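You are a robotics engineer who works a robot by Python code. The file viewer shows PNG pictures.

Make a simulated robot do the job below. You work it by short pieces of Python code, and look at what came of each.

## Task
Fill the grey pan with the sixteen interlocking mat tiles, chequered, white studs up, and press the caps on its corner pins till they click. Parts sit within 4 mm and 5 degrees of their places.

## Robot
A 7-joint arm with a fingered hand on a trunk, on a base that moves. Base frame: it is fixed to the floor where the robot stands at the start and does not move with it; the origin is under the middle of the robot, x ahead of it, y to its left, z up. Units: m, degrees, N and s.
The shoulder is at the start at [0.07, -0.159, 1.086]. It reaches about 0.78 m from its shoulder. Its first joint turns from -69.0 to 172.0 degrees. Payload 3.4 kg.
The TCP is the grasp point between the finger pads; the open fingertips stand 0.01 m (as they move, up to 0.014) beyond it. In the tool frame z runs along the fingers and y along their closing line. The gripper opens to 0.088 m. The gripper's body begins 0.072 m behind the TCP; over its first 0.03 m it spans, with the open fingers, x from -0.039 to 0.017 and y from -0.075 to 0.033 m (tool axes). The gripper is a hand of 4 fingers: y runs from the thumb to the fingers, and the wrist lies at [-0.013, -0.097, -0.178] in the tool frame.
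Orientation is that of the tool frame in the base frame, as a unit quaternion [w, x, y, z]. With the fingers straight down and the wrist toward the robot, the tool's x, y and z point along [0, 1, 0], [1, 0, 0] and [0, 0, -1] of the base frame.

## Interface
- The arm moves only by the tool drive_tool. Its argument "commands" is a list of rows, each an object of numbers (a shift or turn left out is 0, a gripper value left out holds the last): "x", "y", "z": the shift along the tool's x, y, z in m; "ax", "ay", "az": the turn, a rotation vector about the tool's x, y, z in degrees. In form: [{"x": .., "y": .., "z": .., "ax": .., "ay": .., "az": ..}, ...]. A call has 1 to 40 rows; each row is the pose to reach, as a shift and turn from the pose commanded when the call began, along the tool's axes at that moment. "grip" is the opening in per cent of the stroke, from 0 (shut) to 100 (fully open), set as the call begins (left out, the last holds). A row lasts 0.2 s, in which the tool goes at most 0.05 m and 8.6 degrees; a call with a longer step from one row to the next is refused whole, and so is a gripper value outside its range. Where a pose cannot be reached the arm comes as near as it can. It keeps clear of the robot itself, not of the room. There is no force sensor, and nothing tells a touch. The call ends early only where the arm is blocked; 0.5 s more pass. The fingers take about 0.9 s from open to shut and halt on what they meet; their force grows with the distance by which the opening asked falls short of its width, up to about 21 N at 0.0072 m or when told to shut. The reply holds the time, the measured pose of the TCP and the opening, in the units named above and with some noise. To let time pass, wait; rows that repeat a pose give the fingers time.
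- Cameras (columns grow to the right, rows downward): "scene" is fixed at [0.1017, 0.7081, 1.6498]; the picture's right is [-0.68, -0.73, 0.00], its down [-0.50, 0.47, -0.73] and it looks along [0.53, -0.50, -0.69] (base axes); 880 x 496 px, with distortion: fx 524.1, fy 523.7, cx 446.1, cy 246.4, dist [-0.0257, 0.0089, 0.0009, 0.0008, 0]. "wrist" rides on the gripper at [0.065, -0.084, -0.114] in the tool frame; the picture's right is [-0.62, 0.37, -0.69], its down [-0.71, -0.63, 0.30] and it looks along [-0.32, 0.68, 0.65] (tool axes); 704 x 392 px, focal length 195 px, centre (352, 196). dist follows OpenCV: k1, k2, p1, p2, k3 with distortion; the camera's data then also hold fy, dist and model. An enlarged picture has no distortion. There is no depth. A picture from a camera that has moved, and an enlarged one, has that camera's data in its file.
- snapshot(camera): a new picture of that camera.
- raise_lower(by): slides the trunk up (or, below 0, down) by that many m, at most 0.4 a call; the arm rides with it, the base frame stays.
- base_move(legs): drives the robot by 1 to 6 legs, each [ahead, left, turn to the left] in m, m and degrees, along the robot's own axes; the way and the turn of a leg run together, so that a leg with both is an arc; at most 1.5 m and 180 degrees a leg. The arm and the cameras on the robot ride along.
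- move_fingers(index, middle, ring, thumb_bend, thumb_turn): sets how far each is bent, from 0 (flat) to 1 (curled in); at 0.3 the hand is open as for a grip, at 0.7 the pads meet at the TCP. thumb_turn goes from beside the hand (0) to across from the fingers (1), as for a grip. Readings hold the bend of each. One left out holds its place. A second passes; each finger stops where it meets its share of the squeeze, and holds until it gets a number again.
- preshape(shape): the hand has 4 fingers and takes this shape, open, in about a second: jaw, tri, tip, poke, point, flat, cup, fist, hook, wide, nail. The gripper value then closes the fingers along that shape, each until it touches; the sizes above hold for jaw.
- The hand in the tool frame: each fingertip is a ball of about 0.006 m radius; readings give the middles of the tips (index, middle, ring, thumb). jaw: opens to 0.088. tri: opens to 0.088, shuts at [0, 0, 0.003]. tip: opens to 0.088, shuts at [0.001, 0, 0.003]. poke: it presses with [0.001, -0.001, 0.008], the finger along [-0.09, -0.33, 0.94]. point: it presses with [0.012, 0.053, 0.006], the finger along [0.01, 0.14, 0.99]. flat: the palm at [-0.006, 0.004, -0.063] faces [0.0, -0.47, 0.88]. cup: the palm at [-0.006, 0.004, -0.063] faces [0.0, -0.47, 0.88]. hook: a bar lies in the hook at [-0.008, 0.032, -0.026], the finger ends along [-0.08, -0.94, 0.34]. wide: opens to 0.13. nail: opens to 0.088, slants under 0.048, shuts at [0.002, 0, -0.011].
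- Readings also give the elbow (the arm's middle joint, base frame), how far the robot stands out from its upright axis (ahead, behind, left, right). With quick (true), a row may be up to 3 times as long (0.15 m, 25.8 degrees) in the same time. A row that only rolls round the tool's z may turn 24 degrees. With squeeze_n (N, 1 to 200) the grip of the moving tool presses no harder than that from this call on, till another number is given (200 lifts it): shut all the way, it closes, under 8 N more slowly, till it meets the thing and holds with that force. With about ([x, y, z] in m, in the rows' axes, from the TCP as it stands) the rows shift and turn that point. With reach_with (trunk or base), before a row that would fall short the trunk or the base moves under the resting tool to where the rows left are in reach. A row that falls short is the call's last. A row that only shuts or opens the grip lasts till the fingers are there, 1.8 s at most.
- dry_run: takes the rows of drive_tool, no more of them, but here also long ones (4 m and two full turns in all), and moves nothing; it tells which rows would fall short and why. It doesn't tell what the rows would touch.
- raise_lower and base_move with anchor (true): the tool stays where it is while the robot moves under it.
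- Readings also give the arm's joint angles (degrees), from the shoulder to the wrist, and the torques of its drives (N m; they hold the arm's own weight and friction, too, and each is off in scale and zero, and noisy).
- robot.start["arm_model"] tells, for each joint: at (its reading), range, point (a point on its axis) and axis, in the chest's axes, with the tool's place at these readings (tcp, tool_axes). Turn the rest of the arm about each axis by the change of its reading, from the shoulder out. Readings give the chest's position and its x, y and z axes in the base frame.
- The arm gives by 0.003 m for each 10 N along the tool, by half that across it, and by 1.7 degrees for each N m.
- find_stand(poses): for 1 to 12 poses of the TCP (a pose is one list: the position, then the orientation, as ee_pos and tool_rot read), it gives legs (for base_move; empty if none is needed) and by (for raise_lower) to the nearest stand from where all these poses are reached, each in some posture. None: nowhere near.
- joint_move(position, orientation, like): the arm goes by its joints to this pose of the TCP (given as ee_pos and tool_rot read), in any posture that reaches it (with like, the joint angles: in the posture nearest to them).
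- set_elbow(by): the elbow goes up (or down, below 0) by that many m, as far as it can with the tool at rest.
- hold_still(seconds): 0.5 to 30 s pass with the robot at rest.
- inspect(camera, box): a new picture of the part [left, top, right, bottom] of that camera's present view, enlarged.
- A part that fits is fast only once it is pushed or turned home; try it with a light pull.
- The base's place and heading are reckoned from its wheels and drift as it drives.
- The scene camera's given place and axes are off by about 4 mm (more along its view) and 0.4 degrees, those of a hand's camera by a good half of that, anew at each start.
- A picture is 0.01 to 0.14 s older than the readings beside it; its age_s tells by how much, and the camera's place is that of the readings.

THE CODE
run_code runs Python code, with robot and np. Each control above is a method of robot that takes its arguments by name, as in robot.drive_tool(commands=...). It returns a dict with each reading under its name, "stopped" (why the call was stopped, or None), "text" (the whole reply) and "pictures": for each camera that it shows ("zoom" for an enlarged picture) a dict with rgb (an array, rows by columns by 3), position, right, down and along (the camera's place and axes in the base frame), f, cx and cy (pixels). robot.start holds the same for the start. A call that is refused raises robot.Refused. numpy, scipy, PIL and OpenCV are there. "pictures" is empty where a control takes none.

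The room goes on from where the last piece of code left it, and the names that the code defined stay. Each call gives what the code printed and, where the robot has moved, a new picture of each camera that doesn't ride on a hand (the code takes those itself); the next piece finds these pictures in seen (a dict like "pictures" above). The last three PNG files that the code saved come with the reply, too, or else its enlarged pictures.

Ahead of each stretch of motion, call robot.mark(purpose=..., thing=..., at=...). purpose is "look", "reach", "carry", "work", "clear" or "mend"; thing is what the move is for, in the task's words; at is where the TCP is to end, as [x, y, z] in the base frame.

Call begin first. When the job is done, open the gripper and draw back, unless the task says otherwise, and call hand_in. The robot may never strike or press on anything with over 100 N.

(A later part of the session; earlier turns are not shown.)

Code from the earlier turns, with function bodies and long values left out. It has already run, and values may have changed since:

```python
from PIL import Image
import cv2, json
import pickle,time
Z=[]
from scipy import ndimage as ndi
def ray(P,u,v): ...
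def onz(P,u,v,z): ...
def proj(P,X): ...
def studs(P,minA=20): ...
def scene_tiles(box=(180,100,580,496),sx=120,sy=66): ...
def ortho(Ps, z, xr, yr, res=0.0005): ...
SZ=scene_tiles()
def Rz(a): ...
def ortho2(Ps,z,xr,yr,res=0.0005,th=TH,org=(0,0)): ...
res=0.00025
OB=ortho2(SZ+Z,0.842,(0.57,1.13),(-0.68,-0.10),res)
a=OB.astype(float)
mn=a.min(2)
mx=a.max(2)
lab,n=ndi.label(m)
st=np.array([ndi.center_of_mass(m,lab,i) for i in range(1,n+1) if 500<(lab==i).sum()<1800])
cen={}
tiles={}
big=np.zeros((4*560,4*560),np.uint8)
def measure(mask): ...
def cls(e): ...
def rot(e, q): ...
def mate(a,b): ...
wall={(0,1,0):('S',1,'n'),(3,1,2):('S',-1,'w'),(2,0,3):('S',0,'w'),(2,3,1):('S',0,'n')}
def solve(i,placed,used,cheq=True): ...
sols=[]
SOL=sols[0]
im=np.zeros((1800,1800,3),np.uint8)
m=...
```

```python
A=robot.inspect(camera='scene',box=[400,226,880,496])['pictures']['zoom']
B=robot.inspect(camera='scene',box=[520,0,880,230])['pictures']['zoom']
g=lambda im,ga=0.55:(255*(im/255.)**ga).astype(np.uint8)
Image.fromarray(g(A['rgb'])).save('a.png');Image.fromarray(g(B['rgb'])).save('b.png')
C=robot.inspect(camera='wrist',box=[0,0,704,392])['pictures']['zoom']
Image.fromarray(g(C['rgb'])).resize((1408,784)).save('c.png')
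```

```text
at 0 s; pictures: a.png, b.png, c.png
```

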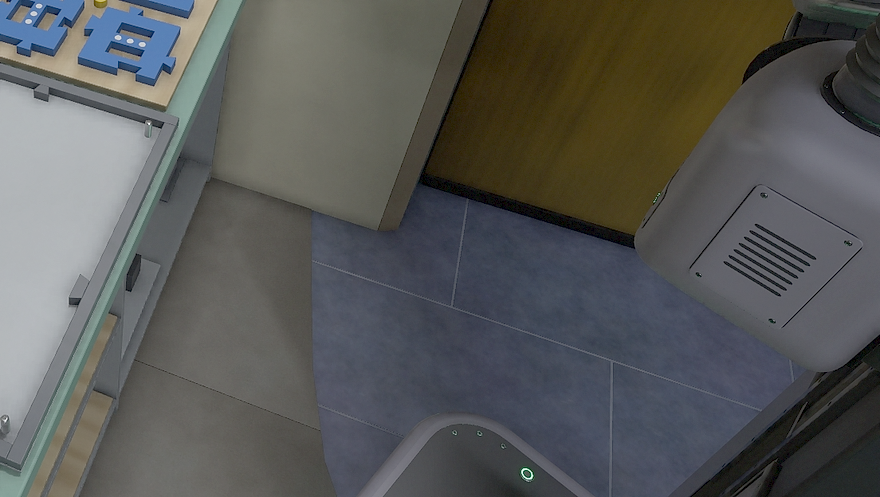

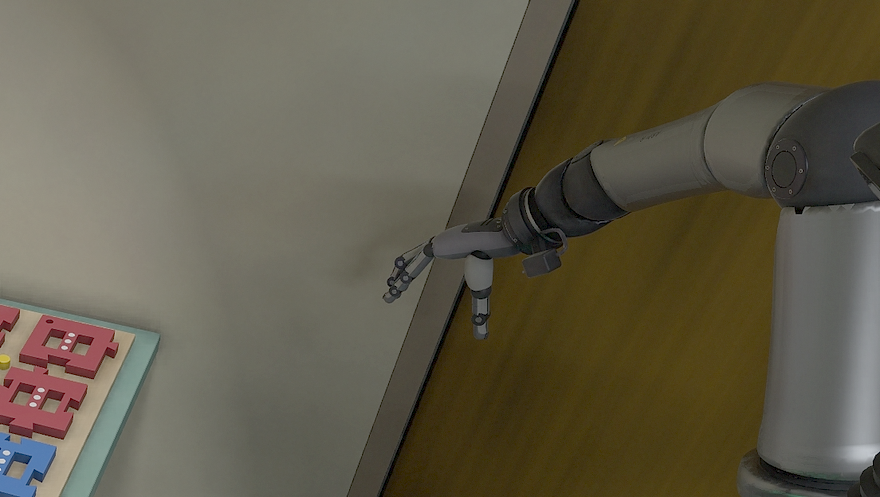

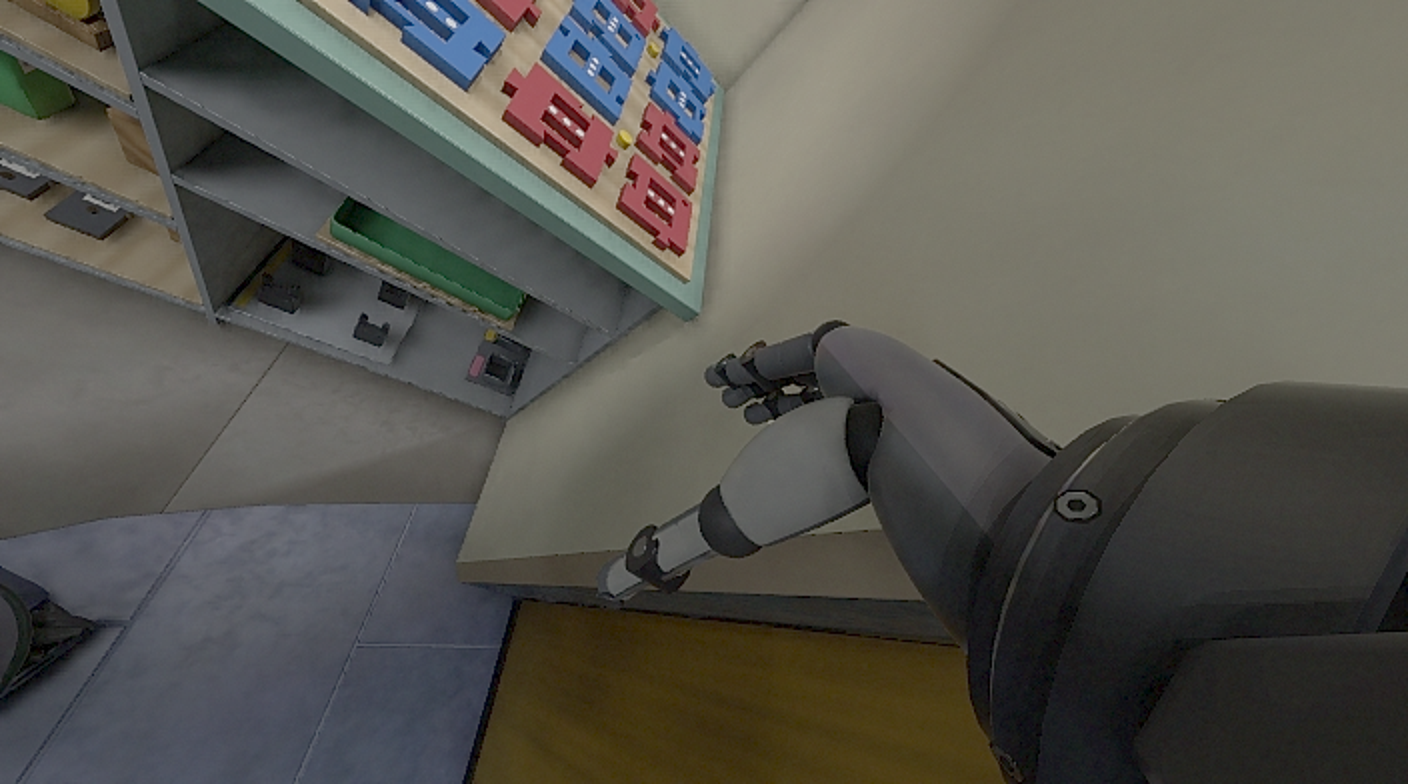

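```python
np.set_printoptions(precision=4,suppress=True,linewidth=150)
TH=np.radians(24.6-0.33)
tf=lambda X: np.asarray(X)@Rz(TH)
for nm,u,v,z in [('wall/cab',212,179,0),('wall mid',312,208,0),('wall end',380,230,0),('wall end2',398,230,0),('door',420,184,0),('door2',635,247,0),('cab',135,360,0),('cab',115,408,0)]:
    print(nm,tf(onz(A,u,v,z)))
for z in (0.2,0.25,0.3):
    print(z,[onz(A,u,v,z)[:2] for u,v in [(360,494),(400,443),(430,420),(460,413),(490,420),(530,448),(590,494)]])
P=Z[9]
print('table corner',tf(onz(P,754,143,0.815)),tf(onz(P,683,144,0.828)))
print('table far corner',tf(onz(Z[0],604,43,0.815)))
S0=dict(robot.start['pictures']['scene'])
for z in (1.0,1.1,1.15,1.2):
    print('shelf',z,[tf(onz(S0,u,v,z))[:2] for u,v in [(235,132),(316,151),(142,314),(45,276)]])
print('table left', [tf(onz(S0,u,v,0.815))[:2] for u,v in [(71,411),(417,492),(495,290)]])
print('ee',tf(robot.start['ee_pos']),'elbow',tf(robot.start['elbow']))
Ps=[robot.inspect(camera='scene',box=[x-73,y-41,x+73,y+41])['pictures']['zoom'] for x,y in [(402,455),(327,430),(216,381)]]
for p,n in zip(Ps,'abc'): Image.fromarray(g(p['rgb'],0.7)).save(n+'.png')
```

```text
wall/cab [ 0.6295 -0.7079 -0.    ]
wall mid [ 0.4097 -0.7155 -0.    ]
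wall end [ 0.2659 -0.7147  0.    ]
wall end2 [ 0.2312 -0.7292  0.    ]
door [ 0.2068 -0.8703  0.    ]
door2 [-0.2254 -0.8751  0.    ]
cab [ 0.6359 -0.2434  0.    ]
cab [ 0.6366 -0.1428  0.    ]
0.2 [array([0.2334, 0.0283]), array([ 0.236 , -0.0799]), array([ 0.2244, -0.1452]), array([ 0.1985, -0.1896]), array([ 0.1605, -0.2138]), array([ 0.0961, -0.2187]), array([ 0.0018, -0.2202])]
0.25 [array([0.2289, 0.0518]), array([ 0.2313, -0.0527]), array([ 0.2202, -0.1158]), array([ 0.1952, -0.1586]), array([ 0.1585, -0.182 ]), array([ 0.0963, -0.1868]), array([ 0.0053, -0.1882])]
0.3 [array([0.2243, 0.0752]), array([ 0.2267, -0.0256]), array([ 0.216 , -0.0864]), array([ 0.1918, -0.1277]), array([ 0.1565, -0.1502]), array([ 0.0965, -0.1548]), array([ 0.0087, -0.1562])]
table corner [ 0.5626 -0.7066  0.815 ] [ 0.5903 -0.6725  0.828 ]
table far corner [ 1.1819 -0.7096  0.815 ]
shelf 1.0 [array([ 1.2617, -0.2036]), array([ 1.0409, -0.2084]), array([1.0365, 0.2987]), array([1.2538, 0.2995])]
shelf 1.1 [array([ 1.1266, -0.0794]), array([ 0.9398, -0.0834]), array([0.936 , 0.3456]), array([1.1199, 0.3464])]
shelf 1.15 [array([ 1.0591, -0.0173]), array([ 0.8892, -0.0209]), array([0.8858, 0.3691]), array([1.053 , 0.3698])]
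shelf 1.2 [array([0.9915, 0.0449]), array([0.8386, 0.0416]), array([0.8356, 0.3926]), array([0.986 , 0.3932])]
table left [array([1.1679, 0.4243]), array([0.5535, 0.3158]), array([ 0.5781, -0.1297])]
ee [ 0.2526 -0.5351  1.0205] elbow [ 0.0903 -0.2498  1.3395]
at 0 s; pictures: a.png, b.png, c.png
```

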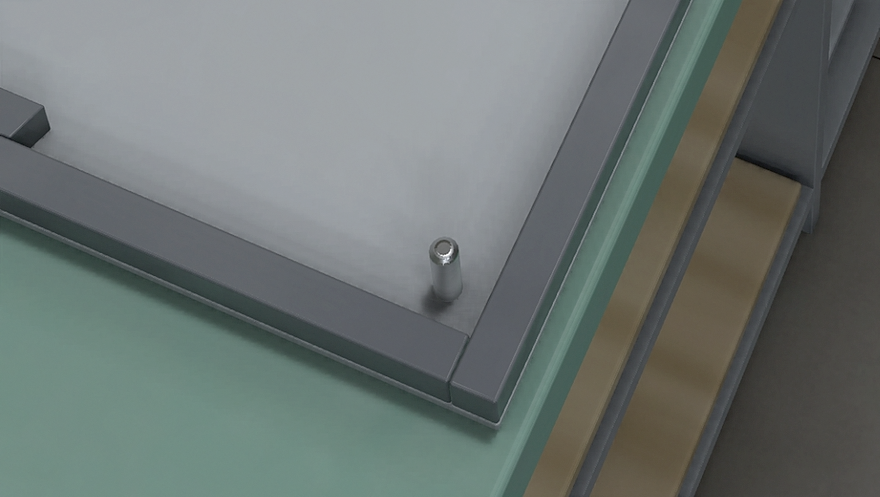

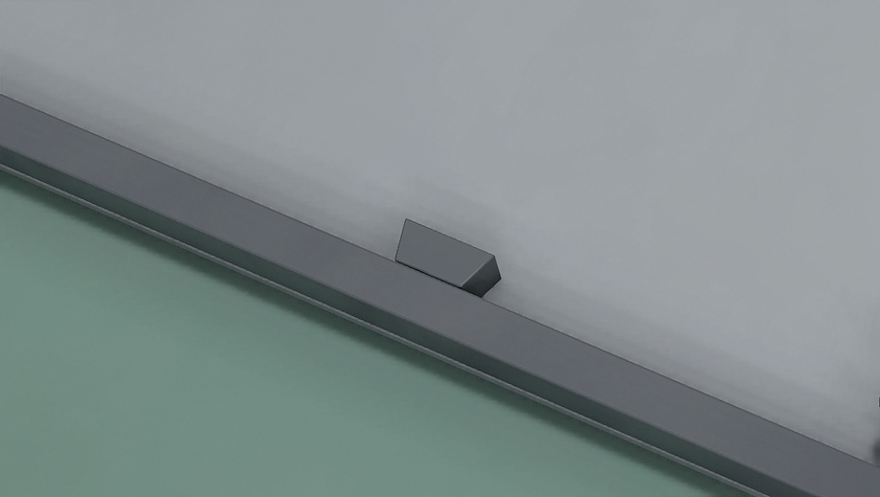

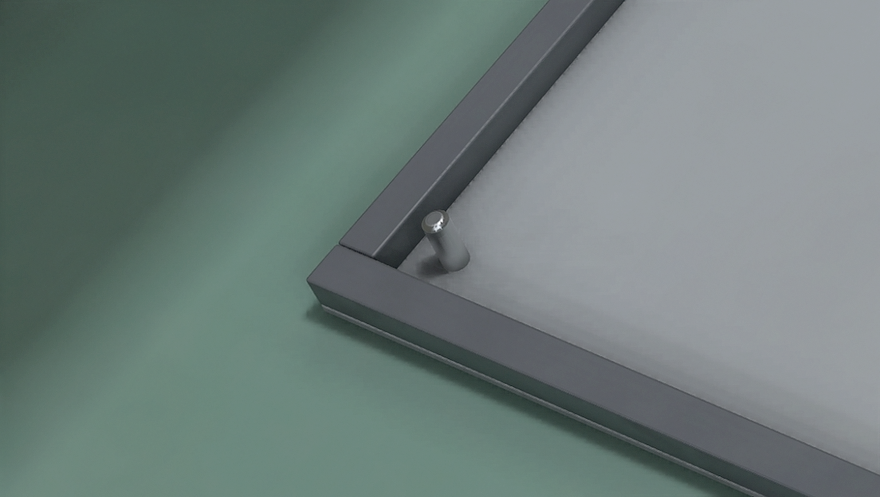

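```python
from scipy.optimize import least_squares
from scipy.spatial.transform import Rotation as Rot
def T_(R=np.eye(3),p=(0,0,0)):
    T=np.eye(4);T[:3,:3]=R;T[:3,3]=p;return T
def V2T(v): return T_(Rot.from_rotvec(v[3:6]).as_matrix(),v[:3])
def T2V(T): return np.r_[T[:3,3],Rot.from_matrix(T[:3,:3]).as_rotvec()]
inv=np.linalg.inv
def ap(T,p): return np.asarray(p)@T[:3,:3].T+T[:3,3]
def camT(P):
    R=np.array([P['right'],P['down'],P['along']]).T;u,_,vt=np.linalg.svd(R);return T_(u@vt,P['position'])
def pix(P,pc): return np.stack([P['cx']-.5+P['f']*pc[...,0]/pc[...,2],P['cy']-.5+P['f']*pc[...,1]/pc[...,2]],-1)
# dims in m
D=dict(a=0.0499,tn=0.0116,th=0.0180,td=0.012,sn=0.0140,sh=0.0205,sd=0.012,wide=0.010,off=0.0141,bar=0.0079,wo=0.0293,wl=0.0222,H=0.014)
def outline(k,D=D):
    a=D['a'];pts=[]
    for s,e in enumerate(tiles[k]['e']):
        n=Rz(-s*np.pi/2)@[1,0,0]; t=Rz(-s*np.pi/2)@[0,-1,0]
        pts.append(a*n-a*t)
        if e[0]!='F':
            w=D['wide'] if e[2]=='w' else 0; o=e[1]*D['off']
            nk,hd,dp=(D['tn']+w,D['th']+w,D['td']) if e[0]=='T' else (D['sn']+w,D['sh']+w,-D['sd'])
            pts+=[a*n+(o-nk/2)*t,(a+dp)*n+(o-hd/2)*t,(a+dp)*n+(o+hd/2)*t,a*n+(o+nk/2)*t]
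    return np.array(pts)  # clockwise seen from above
def barNS(k): return abs(tiles[k]['info']['holes'][[i for i,h in enumerate(tiles[k]['info']['holes']) if h[2]>15][0]][0])<5
def windows(k,D=D):
    out=[]
    for q in (0,np.pi):
        w=np.array([[-D['wl'],D['bar'],0],[D['wl'],D['bar'],0],[D['wl'],D['wo'],0],[-D['wl'],D['wo'],0]]) # ccw
        out.append(w@Rz(q+(0 if barNS(k) else np.pi/2)).T)
    return out
def sample(polys,counts=None,step=0.003,mar=0.0015,closed=True):
    P=[];Tn=[];cs=[];i=0
    for pl in polys:
        for a,b in zip(pl if closed else pl[:-1],np.roll(pl,-1,0)):
            L=np.linalg.norm(b-a); n=counts[i] if counts is not None else max(2,int((L-2*mar)/step)+1); cs.append(n); i+=1
            s=np.linspace(mar/L,1-mar/L,n); P.append(a+s[:,None]*(b-a)); Tn.append(np.tile((b-a)/L,(n,1)))
    return np.vstack(P),np.vstack(Tn),cs
for k,t in tiles.items():
    t['p'],t['t'],t['cs']=sample([outline(k)]+windows(k))
def hue_ok(c,col):
    r,g_,b=c[...,0],c[...,1],c[...,2]
    if col=='R': return (r>1.9*g_)&(r>1.7*b)&(r>30)
    if col=='B': return (b>1.9*r)&(b>1.3*g_)&(b>35)
    if col=='Y': return (r>2.0*b)&(g_>1.7*b)&(r>40)
    return (c.max(-1)-c.min(-1)<0.28*c.max(-1)+3)
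def find_edges(Ps,Tco,p,t,col,band=0.002,minpx=3,mode='top',ming=4):
    """Ps: zooms of one camera; Tco object->camera. material lies to the right of t (clockwise). returns idx, plane normals (camera frame)"""
    pc=ap(Tco,p); tc=t@Tco[:3,:3].T; oc=np.cross([0,0,1],t)@Tco[:3,:3].T
    front=pc[:,2]>0.02; pc=np.where(front[:,None],pc,[0,0,1])
    mg=np.stack([np.minimum(np.minimum(u[:,0],P['rgb'].shape[1]-u[:,0]),np.minimum(u[:,1],P['rgb'].shape[0]-u[:,1])) for P in Ps for u in [pix(P,pc)]])
    best=mg.argmax(0); ok=front&(mg.max(0)>6)
    I=[];Q=[];N=[]
    for j in np.unique(best[ok]):
        P=Ps[j]; ii=np.nonzero(ok&(best==j))[0]
        if 'f32' not in P: P['f32']=cv2.GaussianBlur(P['rgb'].astype(np.float32),(0,0),0.7)
        u=pix(P,pc[ii]); tt=pix(P,pc[ii]+1e-4*tc[ii])-u; tt/=np.linalg.norm(tt,axis=1)[:,None]
        nn=np.stack([tt[:,1],-tt[:,0]],1); oo=(pix(P,pc[ii]+1e-4*oc[ii])-u)/1e-4
        sg=np.sign((oo*nn).sum(1)); nn*=sg[:,None]; 
        bpx=np.maximum(band*np.abs((oo*nn).sum(1)),minpx); L=int(min(bpx.max(),60))+5
        s=np.arange(-L,L+.1,.5); prof=0
        for d in (-1.5,0,1.5):
            g2=(u[:,None]+s[None,:,None]*nn[:,None]+d*tt[:,None]).astype(np.float32)
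            prof=prof+cv2.remap(P['f32'],g2[...,0],g2[...,1],cv2.INTER_LINEAR,borderMode=cv2.BORDER_REPLICATE)/3
        G=np.zeros(prof.shape[:2]); G[:,1:-1]=np.linalg.norm(prof[:,2:]-prof[:,:-2],axis=2)
        cin=np.roll(prof,5,1); cout=np.roll(prof,-5,1)
        pk=(G>=np.roll(G,1,1))&(G>np.roll(G,-1,1))&(G>ming)&(np.abs(s)[None]<=np.minimum(bpx,L-4)[:,None])
        pk&=hue_ok(cin,col)
        if mode=='top': pk&=(~hue_ok(cout,col))|(cout.sum(2)<0.88*cin.sum(2))
        elif mode=='darker': pk&=(cout.sum(2)<0.9*cin.sum(2))
        elif mode=='lighter': pk&=(cout.sum(2)>1.15*cin.sum(2))
        sc=np.where(pk,np.sqrt(G)*np.exp(-.5*(s[None]/bpx[:,None]/.8)**2),0); b=sc.argmax(1); v=sc.max(1)>0
        b=np.clip(b,1,len(s)-2); r=np.arange(len(ii)); y0,y1,y2=G[r,b-1],G[r,b],G[r,b+1]
        so=s[b]+.5*.5*(y0-y2)/np.minimum(y0-2*y1+y2,-1e-6)
        q=u+so[:,None]*nn
        I.append(ii[v]); Q.append(np.stack([(q[v,0]-P['cx']+.5)/P['f'],(q[v,1]-P['cy']+.5)/P['f']],1)); N.append(nn[v]*P['f'])
    if not I: return np.zeros(0,int),np.zeros((0,2)),np.zeros((0,2))
    return np.concatenate(I),np.vstack(Q),np.vstack(N)
def eres(Tco,p,m):
    pc=ap(Tco,p[m[0]]); return ((pc[:,:2]/pc[:,2:]-m[1])*m[2]).sum(1)
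SC0=T_(Rz(-TH))@camT(SZ[0])   # scene camera in table frame, as given
SZall=SZ+Z
ZT=0.842
c0={k:tf(Rz(np.radians(24.6))@[1.13-c[0]*res,-0.10-c[1]*res,0])[:2] for k,c in cen.items()}
G0=np.mean(list(c0.values()),0); print(G0)
keys=list(tiles); dk=['a','tn','th','td','sn','sh','sd','wide','off','bar','wo','wl']
PITCH=0.132
def unpack(x):
    SC=SC0@V2T(x[:6]); DD=dict(D); DD.update(zip(dk,x[6:18]))
    Ts={k:T_(Rz(x[18+3*i+2]),[G0[0]+(1.5-k[0])*PITCH+x[18+3*i],G0[1]+(1.5-k[1])*PITCH+x[18+3*i+1],ZT]) for i,k in enumerate(keys)}
    return SC,DD,Ts
x=np.r_[np.zeros(6),[D[q] for q in dk],np.zeros(48)]
for it,band in enumerate([0.003,0.0015,0.001]):
    SC,DD,Ts=unpack(x)
    M={k:find_edges(SZall,inv(SC)@Ts[k],*sample([outline(k,DD)]+windows(k,DD),tiles[k]['cs'])[:2],tiles[k]['col'],band) for k in keys}
    def f(x):
        SC,DD,Ts=unpack(x)
        return np.concatenate([eres(inv(SC)@Ts[k],sample([outline(k,DD)]+windows(k,DD),tiles[k]['cs'])[0],M[k]) for k in keys]+[x[18:]*np.tile([1e4,1e4,3e2],16)])
    s=least_squares(f,x,loss='soft_l1',f_scale=0.3,x_scale=0.001,max_nfev=15); x=s.x
    print(len(s.fun),np.median(np.abs(s.fun)),x[:3],np.degrees(x[3:6]))
SC,DD,Ts=unpack(x)
print({q:round(v*1000,2) for q,v in DD.items()}); print((x[18:].reshape(16,3)*[1000,1000,57.3]).round(2).T)
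```

```text
[ 0.8606 -0.4046]
3938 0.1046004130591717 [-0.005  -0.0039 -0.0043] [-0.1594  0.1982  0.0184]
3969 0.08903180966161416 [-0.0068 -0.0044 -0.0055] [-0.188   0.2754  0.0226]
3970 0.0880706318838621 [-0.0068 -0.0044 -0.0055] [-0.1879  0.275   0.0227]
{'a': np.float64(50.03), 'tn': np.float64(11.09), 'th': np.float64(19.22), 'td': np.float64(12.1), 'sn': np.float64(12.95), 'sh': np.float64(21.11), 'sd': np.float64(12.07), 'wide': np.float64(10.09), 'off': np.float64(14.12), 'bar': np.float64(8.01), 'wo': np.float64(29.27), 'wl': np.float64(22.23), 'H': 14.0}
[[-0.1   0.16 -0.01 -0.06 -0.02  0.04  0.04 -0.01 -0.07  0.    0.1   0.03 -0.07  0.02  0.03 -0.03]
 [ 0.12 -0.2  -0.01 -0.   -0.01 -0.08 -0.12  0.07  0.13  0.03 -0.27  0.03  0.17 -0.03 -0.15  0.28]
 [-0.02  0.03 -0.   -0.04 -0.02 -0.01 -0.02 -0.02 -0.02 -0.03  0.   -0.01  0.02 -0.01  0.01  0.  ]]
at 0 s; pictures: none, as the robot has not moved
```

```python
PITCH=0.131; ZT=0.846
x[6:18]*=131/132
for it,band in enumerate([None,0.001]):
    SC,DD,Ts=unpack(x)
    if band: M={k:find_edges(SZall,inv(SC)@Ts[k],*sample([outline(k,DD)]+windows(k,DD),tiles[k]['cs'])[:2],tiles[k]['col'],band) for k in keys}
    s=least_squares(f,x,loss='soft_l1',f_scale=0.3,x_scale=0.001,max_nfev=25); x=s.x
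SC,DD,Ts=unpack(x); D=DD
print({q:round(float(v)*1000,2) for q,v in DD.items()}); print(SC[:3,3],SC0[:3,3])
for k,t in tiles.items():
    t['p'],t['t'],t['cs']=sample([outline(k)if 0 else outline(k,D)]+windows(k,D)); t['T']=Ts[k]
def withT(Ps,T):
    return [dict(P,position=T[:3,3],right=T[:3,0],down=T[:3,1],along=T[:3,2],cx=P['cx']-.5,cy=P['cy']-.5) for P in Ps]
SW=withT(SZall,SC)
views=[]
for (cx_,cy_) in [(0.985,0.085),(0.785,-0.10),(0.585,0.085),(0.735,0.29)]:
    pass
OPn=ortho2(SW,0.836,(0.54,1.02),(-0.14,0.34),0.0004,th=0)
Image.fromarray(g(OPn,0.6)).save('a.png')
```

```text
{'a': 49.65, 'tn': 11.01, 'th': 19.07, 'td': 12.0, 'sn': 12.83, 'sh': 20.95, 'sd': 11.98, 'wide': 10.02, 'off': 14.02, 'bar': 7.95, 'wo': 29.05, 'wl': 22.06, 'H': 14.0}
[0.3932 0.5996 1.6546] [0.3838 0.6037 1.6498]
at 0 s; pictures: a.png
```

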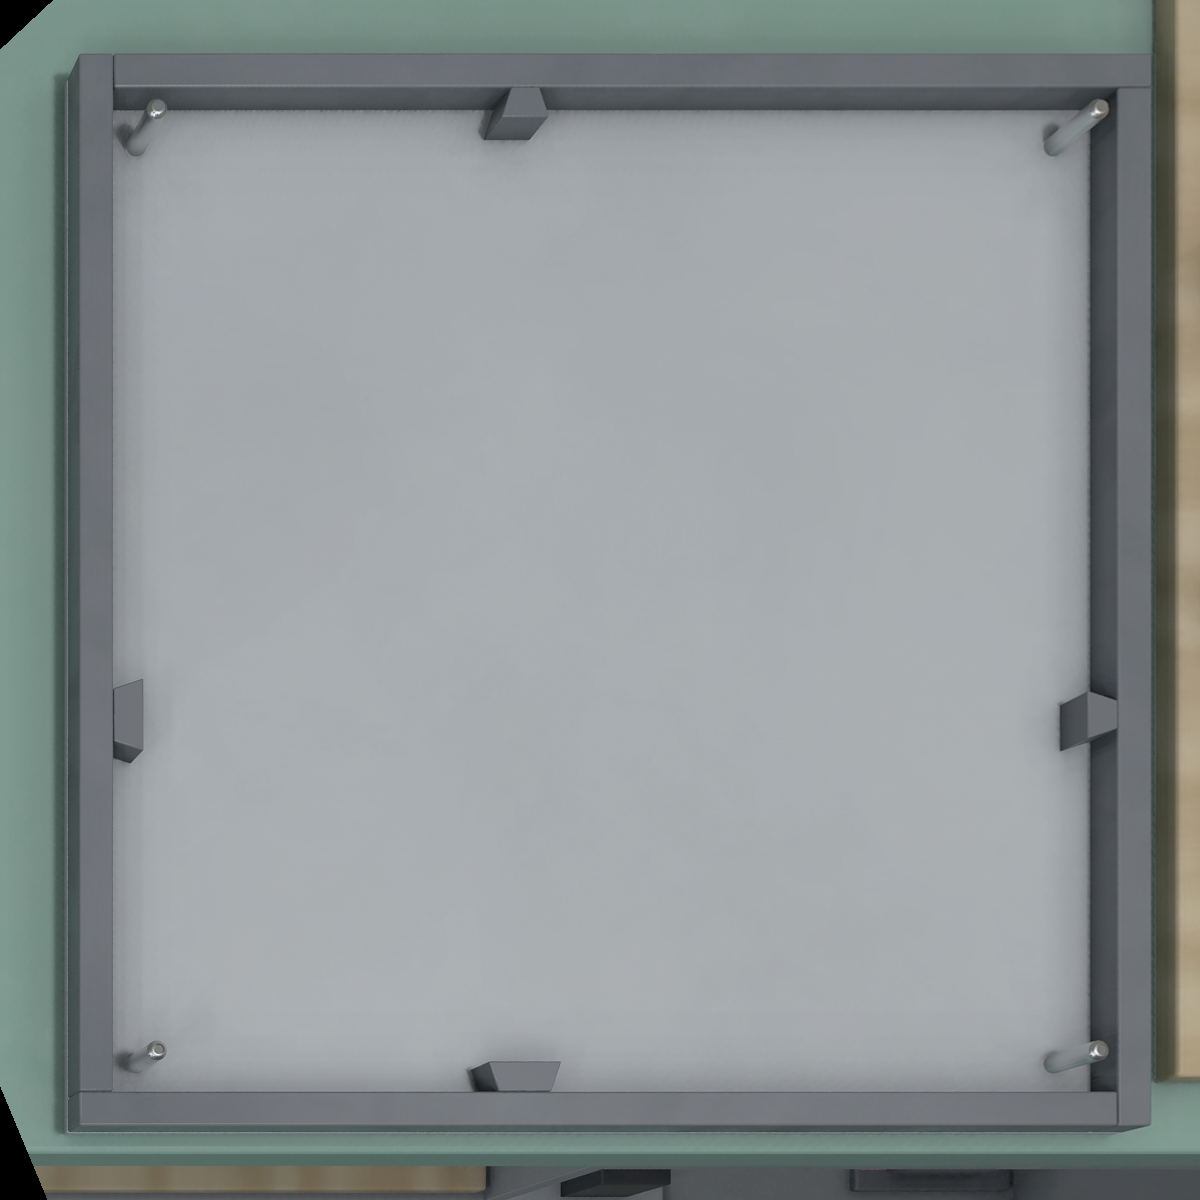

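```python
AM=robot.start['arm_model']
Apt=np.array(AM['point']);Aax=np.array(AM['axis']);Aax/=np.linalg.norm(Aax,axis=1)[:,None];Aat=np.array(AM['at']);Arg=np.array(AM['range'])
u_,_,vt_=np.linalg.svd(np.array(AM['tool_axes']).T); Atool=T_(u_@vt_,AM['tcp'])
def FK(q,full=False):
    T=np.eye(4);pts=[];axs=[]
    for i in range(7):
        pts.append(ap(T,Apt[i]));axs.append(T[:3,:3]@Aax[i])
        R=Rot.from_rotvec(Aax[i]*np.radians(q[i]-Aat[i])).as_matrix(); T=T@T_(R,Apt[i]-R@Apt[i])
    T=T@Atool
    return (T,np.array(pts),np.array(axs)) if full else T
def IK(Tg,q0,n=60):
    q=np.array(q0,float)
    for _ in range(n):
        T,pts,axs=FK(q,True); e=np.r_[Tg[:3,3]-T[:3,3],0.2*Rot.from_matrix(Tg[:3,:3]@T[:3,:3].T).as_rotvec()]
        if np.linalg.norm(e)<1e-4: break
        J=np.vstack([np.cross(axs,T[:3,3]-pts).T,0.2*axs.T])
        act=np.ones(7)
        for _2 in range(3):
            Ja=J*act; dq=np.degrees(Ja.T@np.linalg.solve(Ja@Ja.T+1e-5*np.eye(6),e)); dq*=min(1,12/np.abs(dq).max())
            bad=((q+dq<Arg[:,0]+1)|(q+dq>Arg[:,1]-1))&(act>0)
            if not bad.any(): break
            act[bad]=0
        q=np.clip(q+dq,Arg[:,0]+1,Arg[:,1]-1)
    return q,np.linalg.norm(e)
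R0=np.array([[0,1,0],[1,0,0],[0,0,-1.]])
def toolR(yaw,lean=0): # lean>0: wrist moves toward tool +x
    return Rz(np.radians(yaw))@R0@Rot.from_rotvec([0,-np.radians(lean),0]).as_matrix()
WR=np.array([-0.013,-0.097,-0.178])
print(toolR(0,10)@WR,toolR(90,10)@WR,toolR(-90,-10)@WR)
PC=np.array([1.02-589*0.0004,0.34-615*0.0004]); print(PC)
def cell(r,c): return PC+np.array([(1.5-r)*0.1,(1.5-c)*0.1])
jobs={}
for (r,c),(k,q) in SOL.items():
    opts={0:[(90,90),(-90,-90)],1:[(0,-90)],2:[(-90,90),(90,-90)],3:[(0,90)]}[q]
    for y0,y1 in opts:
        line=[]
        for lean in (-12,0,12):
            w0=tiles[k]['T'][:3,3]+toolR(y0,lean)@WR; w1=np.r_[cell(r,c),0.83]+toolR(y1,lean)@WR
            Ys=np.arange(-0.5,0.3,0.01)
            ok=[Y for Y in Ys if all(0.22<np.hypot(w[0]-0.455,w[1]-Y)<0.548 for w in (w0,w1))]
            line.append((lean,(round(min(ok),2),round(max(ok),2)) if ok else None))
        print((r,c),k,(y0,y1),[(l,tuple(map(float,o)) if o else None) for l,o in line])
for a,b in [(1,3),(3,5)]: print(np.linalg.norm(Apt[a]-Apt[b]))
print(max(np.linalg.norm(FK([90,0,0,e,0,0,0],True)[1][5]-Apt[1]) for e in range(2,40)),[round(float(np.linalg.norm(FK([90,0,0,e,0,0,0],True)[1][5]-Apt[1])),3) for e in (2,10,20,30,40,50,144)])
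```

```text
[-0.097   0.0181  0.1776] [-0.0181 -0.097   0.1776] [-0.0437  0.097   0.173 ]
[0.7844 0.094 ]
(0, 0) (3, 3) (0, 90) [(-12, None), (0, (-0.09, -0.08)), (12, (-0.15, -0.05))]
(0, 1) (2, 0) (0, 90) [(-12, (-0.09, 0.18)), (0, (-0.19, 0.27)), (12, (-0.25, 0.29))]
(0, 2) (1, 0) (-90, 90) [(-12, (-0.19, 0.08)), (0, (-0.29, 0.18)), (12, (-0.34, 0.12))]
(0, 2) (1, 0) (90, -90) [(-12, (-0.19, -0.14)), (0, (-0.14, -0.05)), (12, (-0.07, 0.01))]
(0, 3) (3, 1) (0, -90) [(-12, (-0.19, 0.14)), (0, (-0.16, 0.18)), (12, (-0.12, 0.22))]
(1, 0) (0, 0) (0, -90) [(-12, (-0.09, -0.05)), (0, (-0.06, -0.01)), (12, (-0.02, 0.02))]
(1, 1) (1, 1) (90, 90) [(-12, (-0.29, -0.27)), (0, (-0.33, -0.18)), (12, (-0.37, -0.12))]
(1, 1) (1, 1) (-90, -90) [(-12, (-0.19, 0.1)), (0, (-0.16, 0.05)), (12, (-0.12, -0.01))]
(1, 2) (1, 3) (-90, 90) [(-12, (-0.39, -0.16)), (0, (-0.43, -0.21)), (12, (-0.47, -0.27))]
(1, 2) (1, 3) (90, -90) [(-12, None), (0, None), (12, None)]
(1, 3) (2, 1) (0, 90) [(-12, (-0.49, 0.1)), (0, (-0.5, 0.13)), (12, (-0.5, 0.17))]
(2, 0) (3, 2) (0, -90) [(-12, (-0.15, 0.01)), (0, (-0.13, 0.05)), (12, (-0.11, 0.09))]
(2, 1) (3, 0) (-90, 90) [(-12, (-0.39, 0.29)), (0, (-0.41, 0.29)), (12, (-0.43, 0.29))]
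(2, 1) (3, 0) (90, -90) [(-12, (-0.25, 0.17)), (0, (-0.23, 0.19)), (12, (-0.18, 0.21))]
(2, 2) (0, 1) (-90, 90) [(-12, None), (0, None), (12, None)]
(2, 2) (0, 1) (90, -90) [(-12, None), (0, None), (12, None)]
(2, 3) (0, 3) (0, 90) [(-12, (-0.5, -0.44)), (0, (-0.5, -0.41)), (12, (-0.5, -0.37))]
(3, 0) (1, 2) (-90, 90) [(-12, (-0.35, -0.03)), (0, (-0.36, -0.08)), (12, (-0.37, -0.14))]
(3, 0) (1, 2) (90, -90) [(-12, None), (0, None), (12, None)]
(3, 1) (2, 3) (0, -90) [(-12, (-0.29, -0.16)), (0, (-0.28, -0.13)), (12, (-0.26, -0.09))]
(3, 2) (2, 2) (90, 90) [(-12, (-0.5, -0.19)), (0, (-0.5, -0.16)), (12, (-0.5, -0.21))]
(3, 2) (2, 2) (-90, -90) [(-12, (-0.39, -0.04)), (0, (-0.38, -0.01)), (12, (-0.36, 0.03))]
(3, 3) (0, 2) (-90, 90) [(-12, None), (0, None), (12, None)]
(3, 3) (0, 2) (90, -90) [(-12, None), (0, None), (12, None)]
0.2811671033389219
0.2936554784096493
0.5747950314227344 [0.573, 0.575, 0.573, 0.567, 0.557, 0.543, 0.231]
at 0 s; pictures: none, as the robot has not moved
```

```python
Aw=withT([A],SC)[0]
for z in (0,0.03,0.06,0.09):
    print(z,[tf(onz(C,u/2,v/2,z))[:2] for u,v in [(217,318),(505,415),(0,243)]],[onz(Aw,u,v,z)[:2] for u,v in [(212,179),(135,360),(115,408),(78,494)]])
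def q2R(q): return Rot.from_quat([q[1],q[2],q[3],q[0]]).as_matrix()
def eeT(r): return T_(q2R(r['tool_rot']),r['ee_pos'])
def rowof(Trel):
    v=T2V(Trel); return dict(x=float(v[0]),y=float(v[1]),z=float(v[2]),ax=float(np.degrees(v[3])),ay=float(np.degrees(v[4])),az=float(np.degrees(v[5])))
T0=eeT(robot.start)
def dry(base,poses):
    Bi=inv(T_(np.eye(3),[base[0],base[1],0]))
    r=robot.dry_run(commands=[rowof(inv(T0)@Bi@T) for T in poses]); return r['text']
def pk(k,y,l,z=0.845): return T_(toolR(y,l),np.r_[tiles[k]['T'][:2,3],z])
def pl(rc,y,l,z=0.835): return T_(toolR(y,l),np.r_[cell(*rc),z])
bA=(0.385,0.094)
print(dry(bA,[pk((3,3),0,12),pl((0,0),90,12)]))
print(dry(bA,[pk((2,0),0,0),pl((0,1),90,0),pk((1,0),0,0),pk((1,0),-90,0),pk((1,0),0,0),pl((0,2),90,0)]))
print(dry(bA,[pk((0,0),0,-8),pl((1,0),-90,-8),pk((3,2),0,0),pl((2,0),-90,0)]))
print(dry(bA,[pk((3,1),0,0),pl((0,3),-90,0),pk((1,1),-90,0),pl((1,1),-90,0)]))
print(dry((0.385,-0.08),[pk((0,1),-90,-17),pk((1,1),0,-17),pl((2,2),90,-17)]))
print(dry((0.385,-0.08),[pk((2,3),0,0),pl((3,1),-90,0),pk((3,0),-90,0),pk((2,0),0,0),pl((2,1),90,0)]))
print(dry((0.385,-0.23),[pk((0,3),0,12),pl((2,3),90,12),pk((1,2),0,0),pk((0,2),-90,-17),pk((1,1),0,-17),pl((3,3),90,-17)]))
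```

```text
0 [array([ 0.6327, -0.1331]), array([ 0.6424, -0.6974]), array([0.6315, 0.1122])] [array([ 0.6261, -0.7101]), array([ 0.6345, -0.2459]), array([ 0.6357, -0.1453]), array([0.6393, 0.0177])]
0.03 [array([ 0.6213, -0.1413]), array([ 0.6308, -0.6906]), array([0.6202, 0.0976])] [array([ 0.6219, -0.6863]), array([ 0.6302, -0.2306]), array([ 0.6313, -0.1318]), array([0.6349, 0.0283])]
0.06 [array([ 0.61  , -0.1494]), array([ 0.6192, -0.6838]), array([0.6089, 0.0829])] [array([ 0.6177, -0.6626]), array([ 0.6258, -0.2152]), array([ 0.6269, -0.1183]), array([0.6304, 0.0388])]
0.09 [array([ 0.5986, -0.1575]), array([ 0.6076, -0.677 ]), array([0.5976, 0.0683])] [array([ 0.6134, -0.6389]), array([ 0.6214, -0.1999]), array([ 0.6225, -0.1048]), array([0.626 , 0.0494])]
every row is in reach
fingertips at the last pose, as now bent (base frame): [[0.545, 0.201, 0.832], [0.559, 0.202, 0.834], [0.572, 0.202, 0.84], [0.55, 0.102, 0.834]]
every row is in reach
fingertips at the last pose, as now bent (base frame): [[0.545, 0.001, 0.833], [0.559, 0.002, 0.832], [0.573, 0.002, 0.835], [0.55, -0.098, 0.834]]
would fall short: row 2, 3, 4 (row 2: the arm would meet the robot's body; short by 0.054 m and 10.0 degrees; no clear posture reaches the last pose from here; it does with the base 0.071 m ahead and 0.071 to the left; it does with the tool turned by [15.0, 0.0, 0.0] degrees about the base axes; with reach_with the robot looks for a place from which the rows are in reach)
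fingertips at the last pose, as now bent (base frame): [[0.355, 0.103, 0.833], [0.341, 0.102, 0.832], [0.327, 0.102, 0.835], [0.35, 0.202, 0.834]]
would fall short: row 2 (row 2: the arm would meet the robot's body; short by 0.179 m and 41.0 degrees; another posture of the arm reaches the last pose; with reach_with the robot looks for a place from which the rows are in reach)
fingertips at the last pose, as now bent (base frame): [[0.455, 0.003, 0.833], [0.441, 0.002, 0.832], [0.427, 0.002, 0.835], [0.45, 0.102, 0.834]]
would fall short: row 1, 2 (row 1: the arm would meet the robot's body; short by 0.15 m and 44.0 degrees; another posture of the arm reaches the last pose; with reach_with the robot looks for a place from which the rows are in reach)
fingertips at the last pose, as now bent (base frame): [[0.345, 0.175, 0.835], [0.358, 0.176, 0.83], [0.372, 0.176, 0.828], [0.35, 0.076, 0.834]]
would fall short: row 2, 3, 4 (row 2: joint 4 at its end (1 is at the shoulder); short by 0.528 m and 62.0 degrees; another posture of the arm reaches the last pose; with reach_with the robot looks for a place from which the rows are in reach)
fingertips at the last pose, as now bent (base frame): [[0.345, 0.275, 0.833], [0.359, 0.276, 0.832], [0.373, 0.276, 0.835], [0.35, 0.176, 0.834]]
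every row is in reach
fingertips at the last pose, as now bent (base frame): [[0.245, 0.225, 0.835], [0.258, 0.226, 0.83], [0.272, 0.226, 0.828], [0.25, 0.126, 0.834]]
at 0 s; pictures: scene
```

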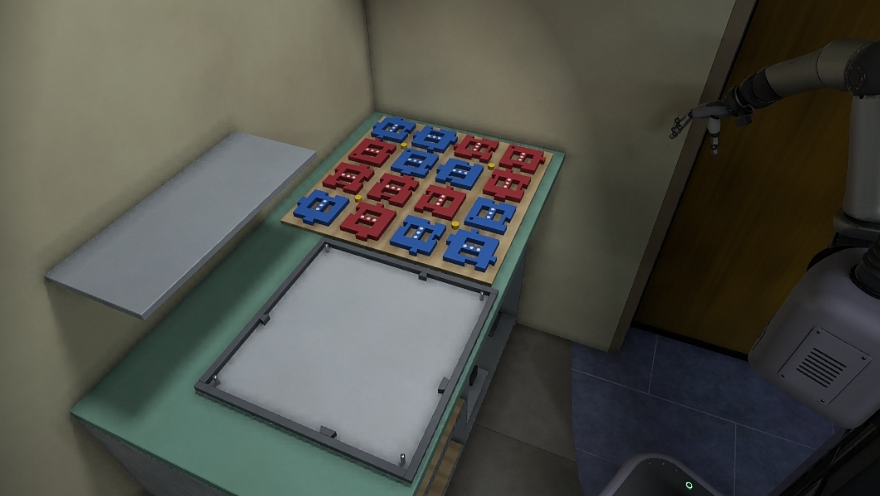

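```python
SH=np.array([0.07,-0.159])
def baseT(sh,h): # base pose in table frame from shoulder xy and heading
    R=Rz(np.radians(h)); return T_(R,np.r_[np.array(sh)-R[:2,:2]@SH,0])
def arc(a,b,sh,n):
    # a,b = (xyz,yaw,lean); wrist goes in polar coordinates about the shoulder
    out=[]; w=[p+toolR(y,l)@WR for p,y,l in (a,b)]
    rr=[np.hypot(*(x[:2]-sh)) for x in w]; an=[np.arctan2(x[1]-sh[1],x[0]-sh[0]) for x in w]
    for s in np.linspace(0,1,n+1)[1:]:
        y=a[1]+s*(b[1]-a[1]); l=a[2]+s*(b[2]-a[2]); r=rr[0]+s*(rr[1]-rr[0]); t=an[0]+s*(an[1]-an[0])
        R=toolR(y,l); ww=np.array([sh[0]+r*np.cos(t),sh[1]+r*np.sin(t),w[0][2]+s*(w[1][2]-w[0][2])])
        out.append(T_(R,ww-R@WR))
    return out
def PK(k,y,l,z=0.85): return (np.r_[tiles[k]['T'][:2,3],z],y,l)
def PL(rc,y,l,z=0.84): return (np.r_[cell(*rc),z],y,l)
def dry2(sh,h,seq,n=5):
    B=baseT(sh,h); cur=(ap(B,T0[:3,3]),h,0); poses=[]
    for s in seq: poses+=arc(cur,s,np.array(sh),n); cur=s
    r=robot.dry_run(commands=[rowof(inv(T0)@inv(B)@T) for T in poses]); return r['text'].split('\n')[0][:170]
t=time.time()
for h,sx in [(25,0.47),(45,0.495)]:
    print('heading',h)
    for sy in (-0.06,-0.12):
        print(sy,'00',dry2((sx,sy),h,[PK((3,3),0,12),PL((0,0),90,12)]))
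        print(sy,'10',dry2((sx,sy),h,[PK((0,0),0,0),PL((1,0),-90,0)]))
        print(sy,'20',dry2((sx,sy),h,[PK((3,2),0,0),PL((2,0),-90,0)]))
        print(sy,'03',dry2((sx,sy),h,[PK((3,1),0,0),PL((0,3),-90,0)]))
        print(sy,'31',dry2((sx,sy),h,[PK((2,3),0,0),PL((3,1),-90,0)]))
    for sy in (-0.25,-0.35):
        print(sy,'22',dry2((sx,sy),h,[PK((0,1),-90,-12),PL((2,2),90,-12)]))
        print(sy,'33',dry2((sx,sy),h,[PK((0,2),-90,-12),PL((3,3),90,-12)]))
        print(sy,'23',dry2((sx,sy),h,[PK((0,3),0,10),PL((2,3),90,10)]))
        print(sy,'12',dry2((sx,sy),h,[PK((1,3),-90,0),PL((1,2),90,0)]))
print(time.time()-t)
```

```text
heading 25
-0.06 00 every row is in reach
-0.06 10 would fall short: row 7, 8, 9, 10 (row 7: joint 7 at its end (1 is at the shoulder); short by 0.059 m and 11.0 degrees; another posture of the arm reaches the last pose; 
-0.06 20 would fall short: row 8, 9, 10 (row 8: joint 7 at its end (1 is at the shoulder); short by 0.076 m and 8.0 degrees; another posture of the arm reaches the last pose; with
-0.06 03 every row is in reach
-0.06 31 would fall short: row 5, 6, 8, 9, 10 (row 5: the arm is stretched; short by 0.053 m and 2.0 degrees; another posture of the arm reaches the last pose; with reach_with the
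-0.12 00 every row is in reach
-0.12 10 would fall short: row 7, 8, 9, 10 (row 7: joint 7 at its end (1 is at the shoulder); short by 0.073 m and 15.0 degrees; no clear posture reaches the last pose from here; 
-0.12 20 would fall short: row 10 (row 10: the arm would meet the robot's body; short by 0.011 m and 1.0 degrees; another posture of the arm reaches the last pose; with reach_with
-0.12 03 every row is in reach
-0.12 31 would fall short: row 8, 9, 10 (row 8: joint 7 at its end (1 is at the shoulder); short by 0.145 m and 13.0 degrees; another posture of the arm reaches the last pose; wit
-0.25 22 would fall short: row 3, 4, 5, 6, 7 (row 3: joint 7 at its end (1 is at the shoulder); short by 0.006 m and 3.0 degrees; another posture of the arm reaches the last pose;
-0.25 33 would fall short: row 4, 5, 6, 7 (row 4: joint 7 at its end (1 is at the shoulder); short by 0.048 m and 21.0 degrees; another posture of the arm reaches the last pose; w
-0.25 23 would fall short: row 5 (row 5: the arm is stretched; short by 0.029 m and 2.0 degrees; another posture of the arm reaches the last pose; with reach_with the robot looks 
-0.25 12 would fall short: row 4, 5, 6, 9 (row 4: joint 7 at its end (1 is at the shoulder); short by 0.023 m and 7.0 degrees; another posture of the arm reaches the last pose; wi
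-0.35 22 would fall short: row 3, 4, 5, 6, 7, 8, 9, 10 (row 3: joint 7 at its end (1 is at the shoulder); short by 0.016 m and 8.0 degrees; another posture of the arm reaches the 
-0.35 33 would fall short: row 3, 4, 5, 6, 7 (row 3: joint 7 at its end (1 is at the shoulder); short by 0.004 m and 2.0 degrees; another posture of the arm reaches the last pose;
-0.35 23 every row is in reach
-0.35 12 would fall short: row 4, 5, 6, 7 (row 4: joint 7 at its end (1 is at the shoulder); short by 0.023 m and 11.0 degrees; another posture of the arm reaches the last pose; w
heading 45
-0.06 00 every row is in reach
-0.06 10 would fall short: row 7, 8, 9, 10 (row 7: joint 7 at its end (1 is at the shoulder); short by 0.043 m and 9.0 degrees; another posture of the arm reaches the last pose; w
-0.06 20 every row is in reach
-0.06 03 every row is in reach
-0.06 31 would fall short: row 5, 8, 9, 10 (row 5: the arm is stretched; short by 0.047 m and 2.0 degrees; another posture of the arm reaches the last pose; with reach_with the ro
-0.12 00 every row is in reach
-0.12 10 would fall short: row 7, 8, 9, 10 (row 7: joint 7 at its end (1 is at the shoulder); short by 0.058 m and 12.0 degrees; another posture of the arm reaches the last pose; 
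-0.12 20 every row is in reach
-0.12 03 every row is in reach
-0.12 31 would fall short: row 8, 9, 10 (row 8: joint 7 at its end (1 is at the shoulder); short by 0.128 m and 13.0 degrees; another posture of the arm reaches the last pose; wit
-0.25 22 would fall short: row 3, 4, 5, 6, 7 (row 3: joint 7 at its end (1 is at the shoulder); short by 0.003 m and 1.0 degrees; another posture of the arm reaches the last pose;
-0.25 33 would fall short: row 4, 5, 6, 10 (row 4: joint 7 at its end (1 is at the shoulder); short by 0.064 m and 22.0 degrees; the last pose is in reach with the trunk moved by 
-0.25 23 every row is in reach
-0.25 12 would fall short: row 4, 5, 6 (row 4: joint 7 at its end (1 is at the shoulder); short by 0.015 m and 4.0 degrees; another posture of the arm reaches the last pose; with 
-0.35 22 would fall short: row 3, 4, 5, 6, 7 (row 3: joint 7 at its end (1 is at the shoulder); short by 0.015 m and 8.0 degrees; another posture of the arm reaches the last pose;
-0.35 33 would fall short: row 4, 5, 6, 7 (row 4: joint 7 at its end (1 is at the shoulder); short by 0.061 m and 26.0 degrees; another posture of the arm reaches the last pose; w
-0.35 23 every row is in reach
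-0.35 12 would fall short: row 4, 5, 6, 7 (row 4: joint 7 at its end (1 is at the shoulder); short by 0.024 m and 8.0 degrees; another posture of the arm reaches the last pose; wi
34.83030152320862
at 0 s; pictures: scene
```

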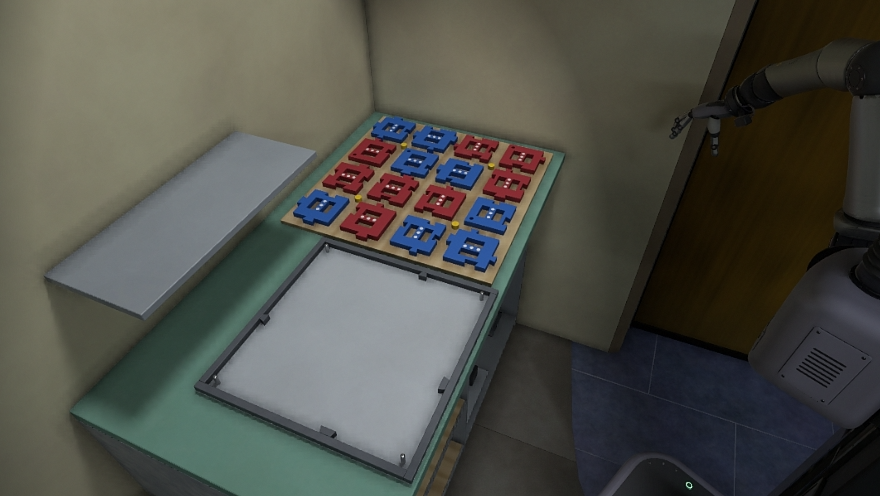

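```python
CH=T_(np.eye(3),robot.start['chest position']); u_,_,vt_=np.linalg.svd(np.array(robot.start['chest axes']).T); CH[:3,:3]=u_@vt_
Sh=Apt[1]; L1=0.28117;L2=0.29366
def IKsw(Tg,sw,q0):
    # Tg in chest frame, swivel: 0 elbow up, +90 elbow to the right
    W=ap(Tg,inv(Atool)[:3,:3]@Apt[5]+inv(Atool)[:3,3]); d=W-Sh; L=np.linalg.norm(d); d/=L
    if L>0.573: return None
    up=np.array([0,0,1.])-d[2]*d; up/=np.linalg.norm(up); rt=np.cross(d,up)
    a=(L1**2-L2**2+L*L)/2/L; E=Sh+a*d+np.sqrt(L1**2-a*a)*(np.cos(np.radians(sw))*up+np.sin(np.radians(sw))*rt)
    def f(q):
        T,pts,_=FK(q,True); return np.r_[T[:3,3]-Tg[:3,3],0.2*Rot.from_matrix(Tg[:3,:3]@T[:3,:3].T).as_rotvec(),0.3*(pts[3]-E)]
    s=least_squares(f,q0,method='lm'); return s.x
for dr,ang in [(0.5,0),(0.5,-60),(0.33,-10)]:
  for sw in (10,45,80):
    print('reach',dr,'dir',ang,'swivel',sw)
    res_={}
    for sgn in (1,-1):
        q=Aat.copy()
        for dl in np.arange(0,151,15)*sgn:
            R=toolR(ang+dl); W=np.r_[Sh[:2]+dr*np.array([np.cos(np.radians(ang)),np.sin(np.radians(ang))]),-0.06]
            q=IKsw(T_(R,W-R@WR),sw,q); res_[dl]=q
    print('   arm',res_[0][:4].round(0))
    print('   '+' | '.join('%d: %d %d %d'%(dl,*res_[dl][4:]) for dl in (-150,-120,-90,-45,0,45,90,120,150)))
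```

```text
reach 0.5 dir 0 swivel 10
   arm [118.   6.   9.  69.]
   -150: -386 -84 522 | -120: -402 -76 501 | -90: -415 -62 481 | -45: -424 -37 451 | 0: -391 -13 383 | 45: -322 -28 281 | 90: -326 -55 247 | 120: -336 -70 228 | 150: -351 -81 207
reach 0.5 dir 0 swivel 45
   arm [110.  24.  40.  69.]
   -150: -55 -97 177 | -120: -72 -92 151 | -90: -86 -81 127 | -45: -96 -56 95 | 0: -85 -30 50 | 45: -29 -27 -36 | 90: -9 -51 -88 | 120: -13 -68 -110 | 150: -23 -84 -132
reach 0.5 dir 0 swivel 80
   arm [90. 35. 79. 69.]
   -150: -82 -115 184 | -120: -102 -111 152 | -90: -116 -99 124 | -45: -123 -74 87 | 0: -111 -49 45 | 45: -75 -42 -16 | 90: -50 -60 -68 | 120: -47 -78 -93 | 150: -52 -95 -117
reach 0.5 dir -60 swivel 10
   arm [143.  55. -35.  69.]
   -150: -26 -84 162 | -120: -42 -76 141 | -90: -55 -62 121 | -45: -64 -37 91 | 0: -31 -13 23 | 45: 37 -28 -78 | 90: 33 -55 -112 | 120: 23 -70 -131 | 150: 8 -81 -152
reach 0.5 dir -60 swivel 45
   arm [166.  72. -27.  69.]
   -150: -55 -97 177 | -120: -72 -92 151 | -90: -86 -81 127 | -45: -96 -56 95 | 0: -85 -30 50 | 45: -29 -27 -36 | 90: -9 -51 -88 | 120: -13 -68 -110 | 150: -23 -84 -132
reach 0.5 dir -60 swivel 80
   arm [ 278.   85. -110.   69.]
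   -150: -82 -115 184 | -120: -102 -111 152 | -90: -116 -99 124 | -45: -123 -74 87 | 0: -111 -49 45 | 45: -75 -42 -16 | 90: -50 -60 -68 | 120: -47 -78 -93 | 150: -52 -95 -117
reach 0.33 dir -10 swivel 10
   arm [143.  16.  -3. 120.]
   -150: -31 -60 176 | -120: -51 -56 162 | -90: -72 -49 151 | -45: -105 -34 139 | 0: -156 -17 150 | 45: -256 -17 210 | 90: -306 -34 220 | 120: -329 -45 213 | 150: -349 -54 202
reach 0.33 dir -10 swivel 45
   arm [139.  46.  16. 120.]
   -150: -57 -81 198 | -120: -75 -83 176 | -90: -93 -79 155 | -45: -114 -62 125 | 0: -127 -37 98 | 45: -105 -12 40 | 90: -18 -24 -80 | 120: -19 -42 -103 | 150: -28 -59 -122
reach 0.33 dir -10 swivel 80
   arm [ 99.  70.  68. 120.]
   -150: -75 -108 210 | -120: -94 -113 179 | -90: -112 -108 148 | -45: -129 -87 109 | 0: -130 -60 73 | 45: -107 -40 21 | 90: -68 -45 -43 | 120: -57 -61 -74 | 150: -55 -79 -98
at 0 s; pictures: none, as the robot has not moved
```

```python
E=T_(Rz(-TH))   # odometry frame -> table frame
def baseodo(r): x_,y_,h_=r['robot x, y, heading']; return T_(Rz(np.radians(h_)),[x_,y_,0])
def leg_to(r,sh,h):
    rel=inv(E@baseodo(r))@baseT(sh,h); th=np.arctan2(rel[1,0],rel[0,0])
    V=np.eye(2) if abs(th)<1e-6 else np.array([[np.sin(th),np.cos(th)-1],[1-np.cos(th),np.sin(th)]])/th
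    v=np.linalg.solve(V,rel[:2,3]); return [float(v[0]),float(v[1]),float(np.degrees(th))],rel
leg,rel=leg_to(robot.start,(0.47,-0.14),20); print(leg,rel[:2,3])
robot.mark(purpose='reach',thing='mat tile',at=[float(v) for v in ap(rel,robot.start['ee_pos'])])
R_=robot.base_move(legs=[leg]); print(R_['text'])
print(E@baseodo(R_))
```

```text
[0.35888487821350223, 0.0010639012328712068, 44.47] [0.3235 0.1334]
t: 7.0
ee_pos: [0.9024, 0.1335, 1.0212]
tool_rot: [-0.001, 0.41, 0.912, 0.002]
grip_width: 0.0877
shape: jaw
bend: [0.3, 0.3, 0.3, 0.3, 0.97]
fingertips: [[0.0047, 0.0493, 0.001], [-0.0093, 0.0498, 0.0035], [-0.0227, 0.0495, -0.0001], [0.0006, -0.0504, 0.0011]]
joint angles: [158.8, 3.1, -42.7, 107.3, -120.0, 39.3, 98.2]
joint torques: [7.68, -4.16, -1.55, -4.72, 0.5, 0.13, 0.02]
elbow: [0.5832, 0.1008, 1.3373]
trunk travel left (down, up): [-0.708, 0.132]
robot x, y, heading: [0.3125, 0.1224, 41.5]
stands out: [0.513, 0.247, 0.265, 0.443]
chest position: [0.314, 0.1076, 1.0898]
chest axes: [[0.7477, 0.664, 0.0081], [-0.6641, 0.7476, 0.0094], [0.0002, -0.0124, 0.9999]]
stopped in leg 1: the robot was blocked (the scanner: something stands in the base's way); the commanded pose is now the measured one
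[[ 0.9551 -0.2962  0.      0.3352]
 [ 0.2962  0.9551  0.     -0.0169]
 [ 0.      0.      1.      0.    ]
 [ 0.      0.      0.      1.    ]]
at 7 s; pictures: scene
```

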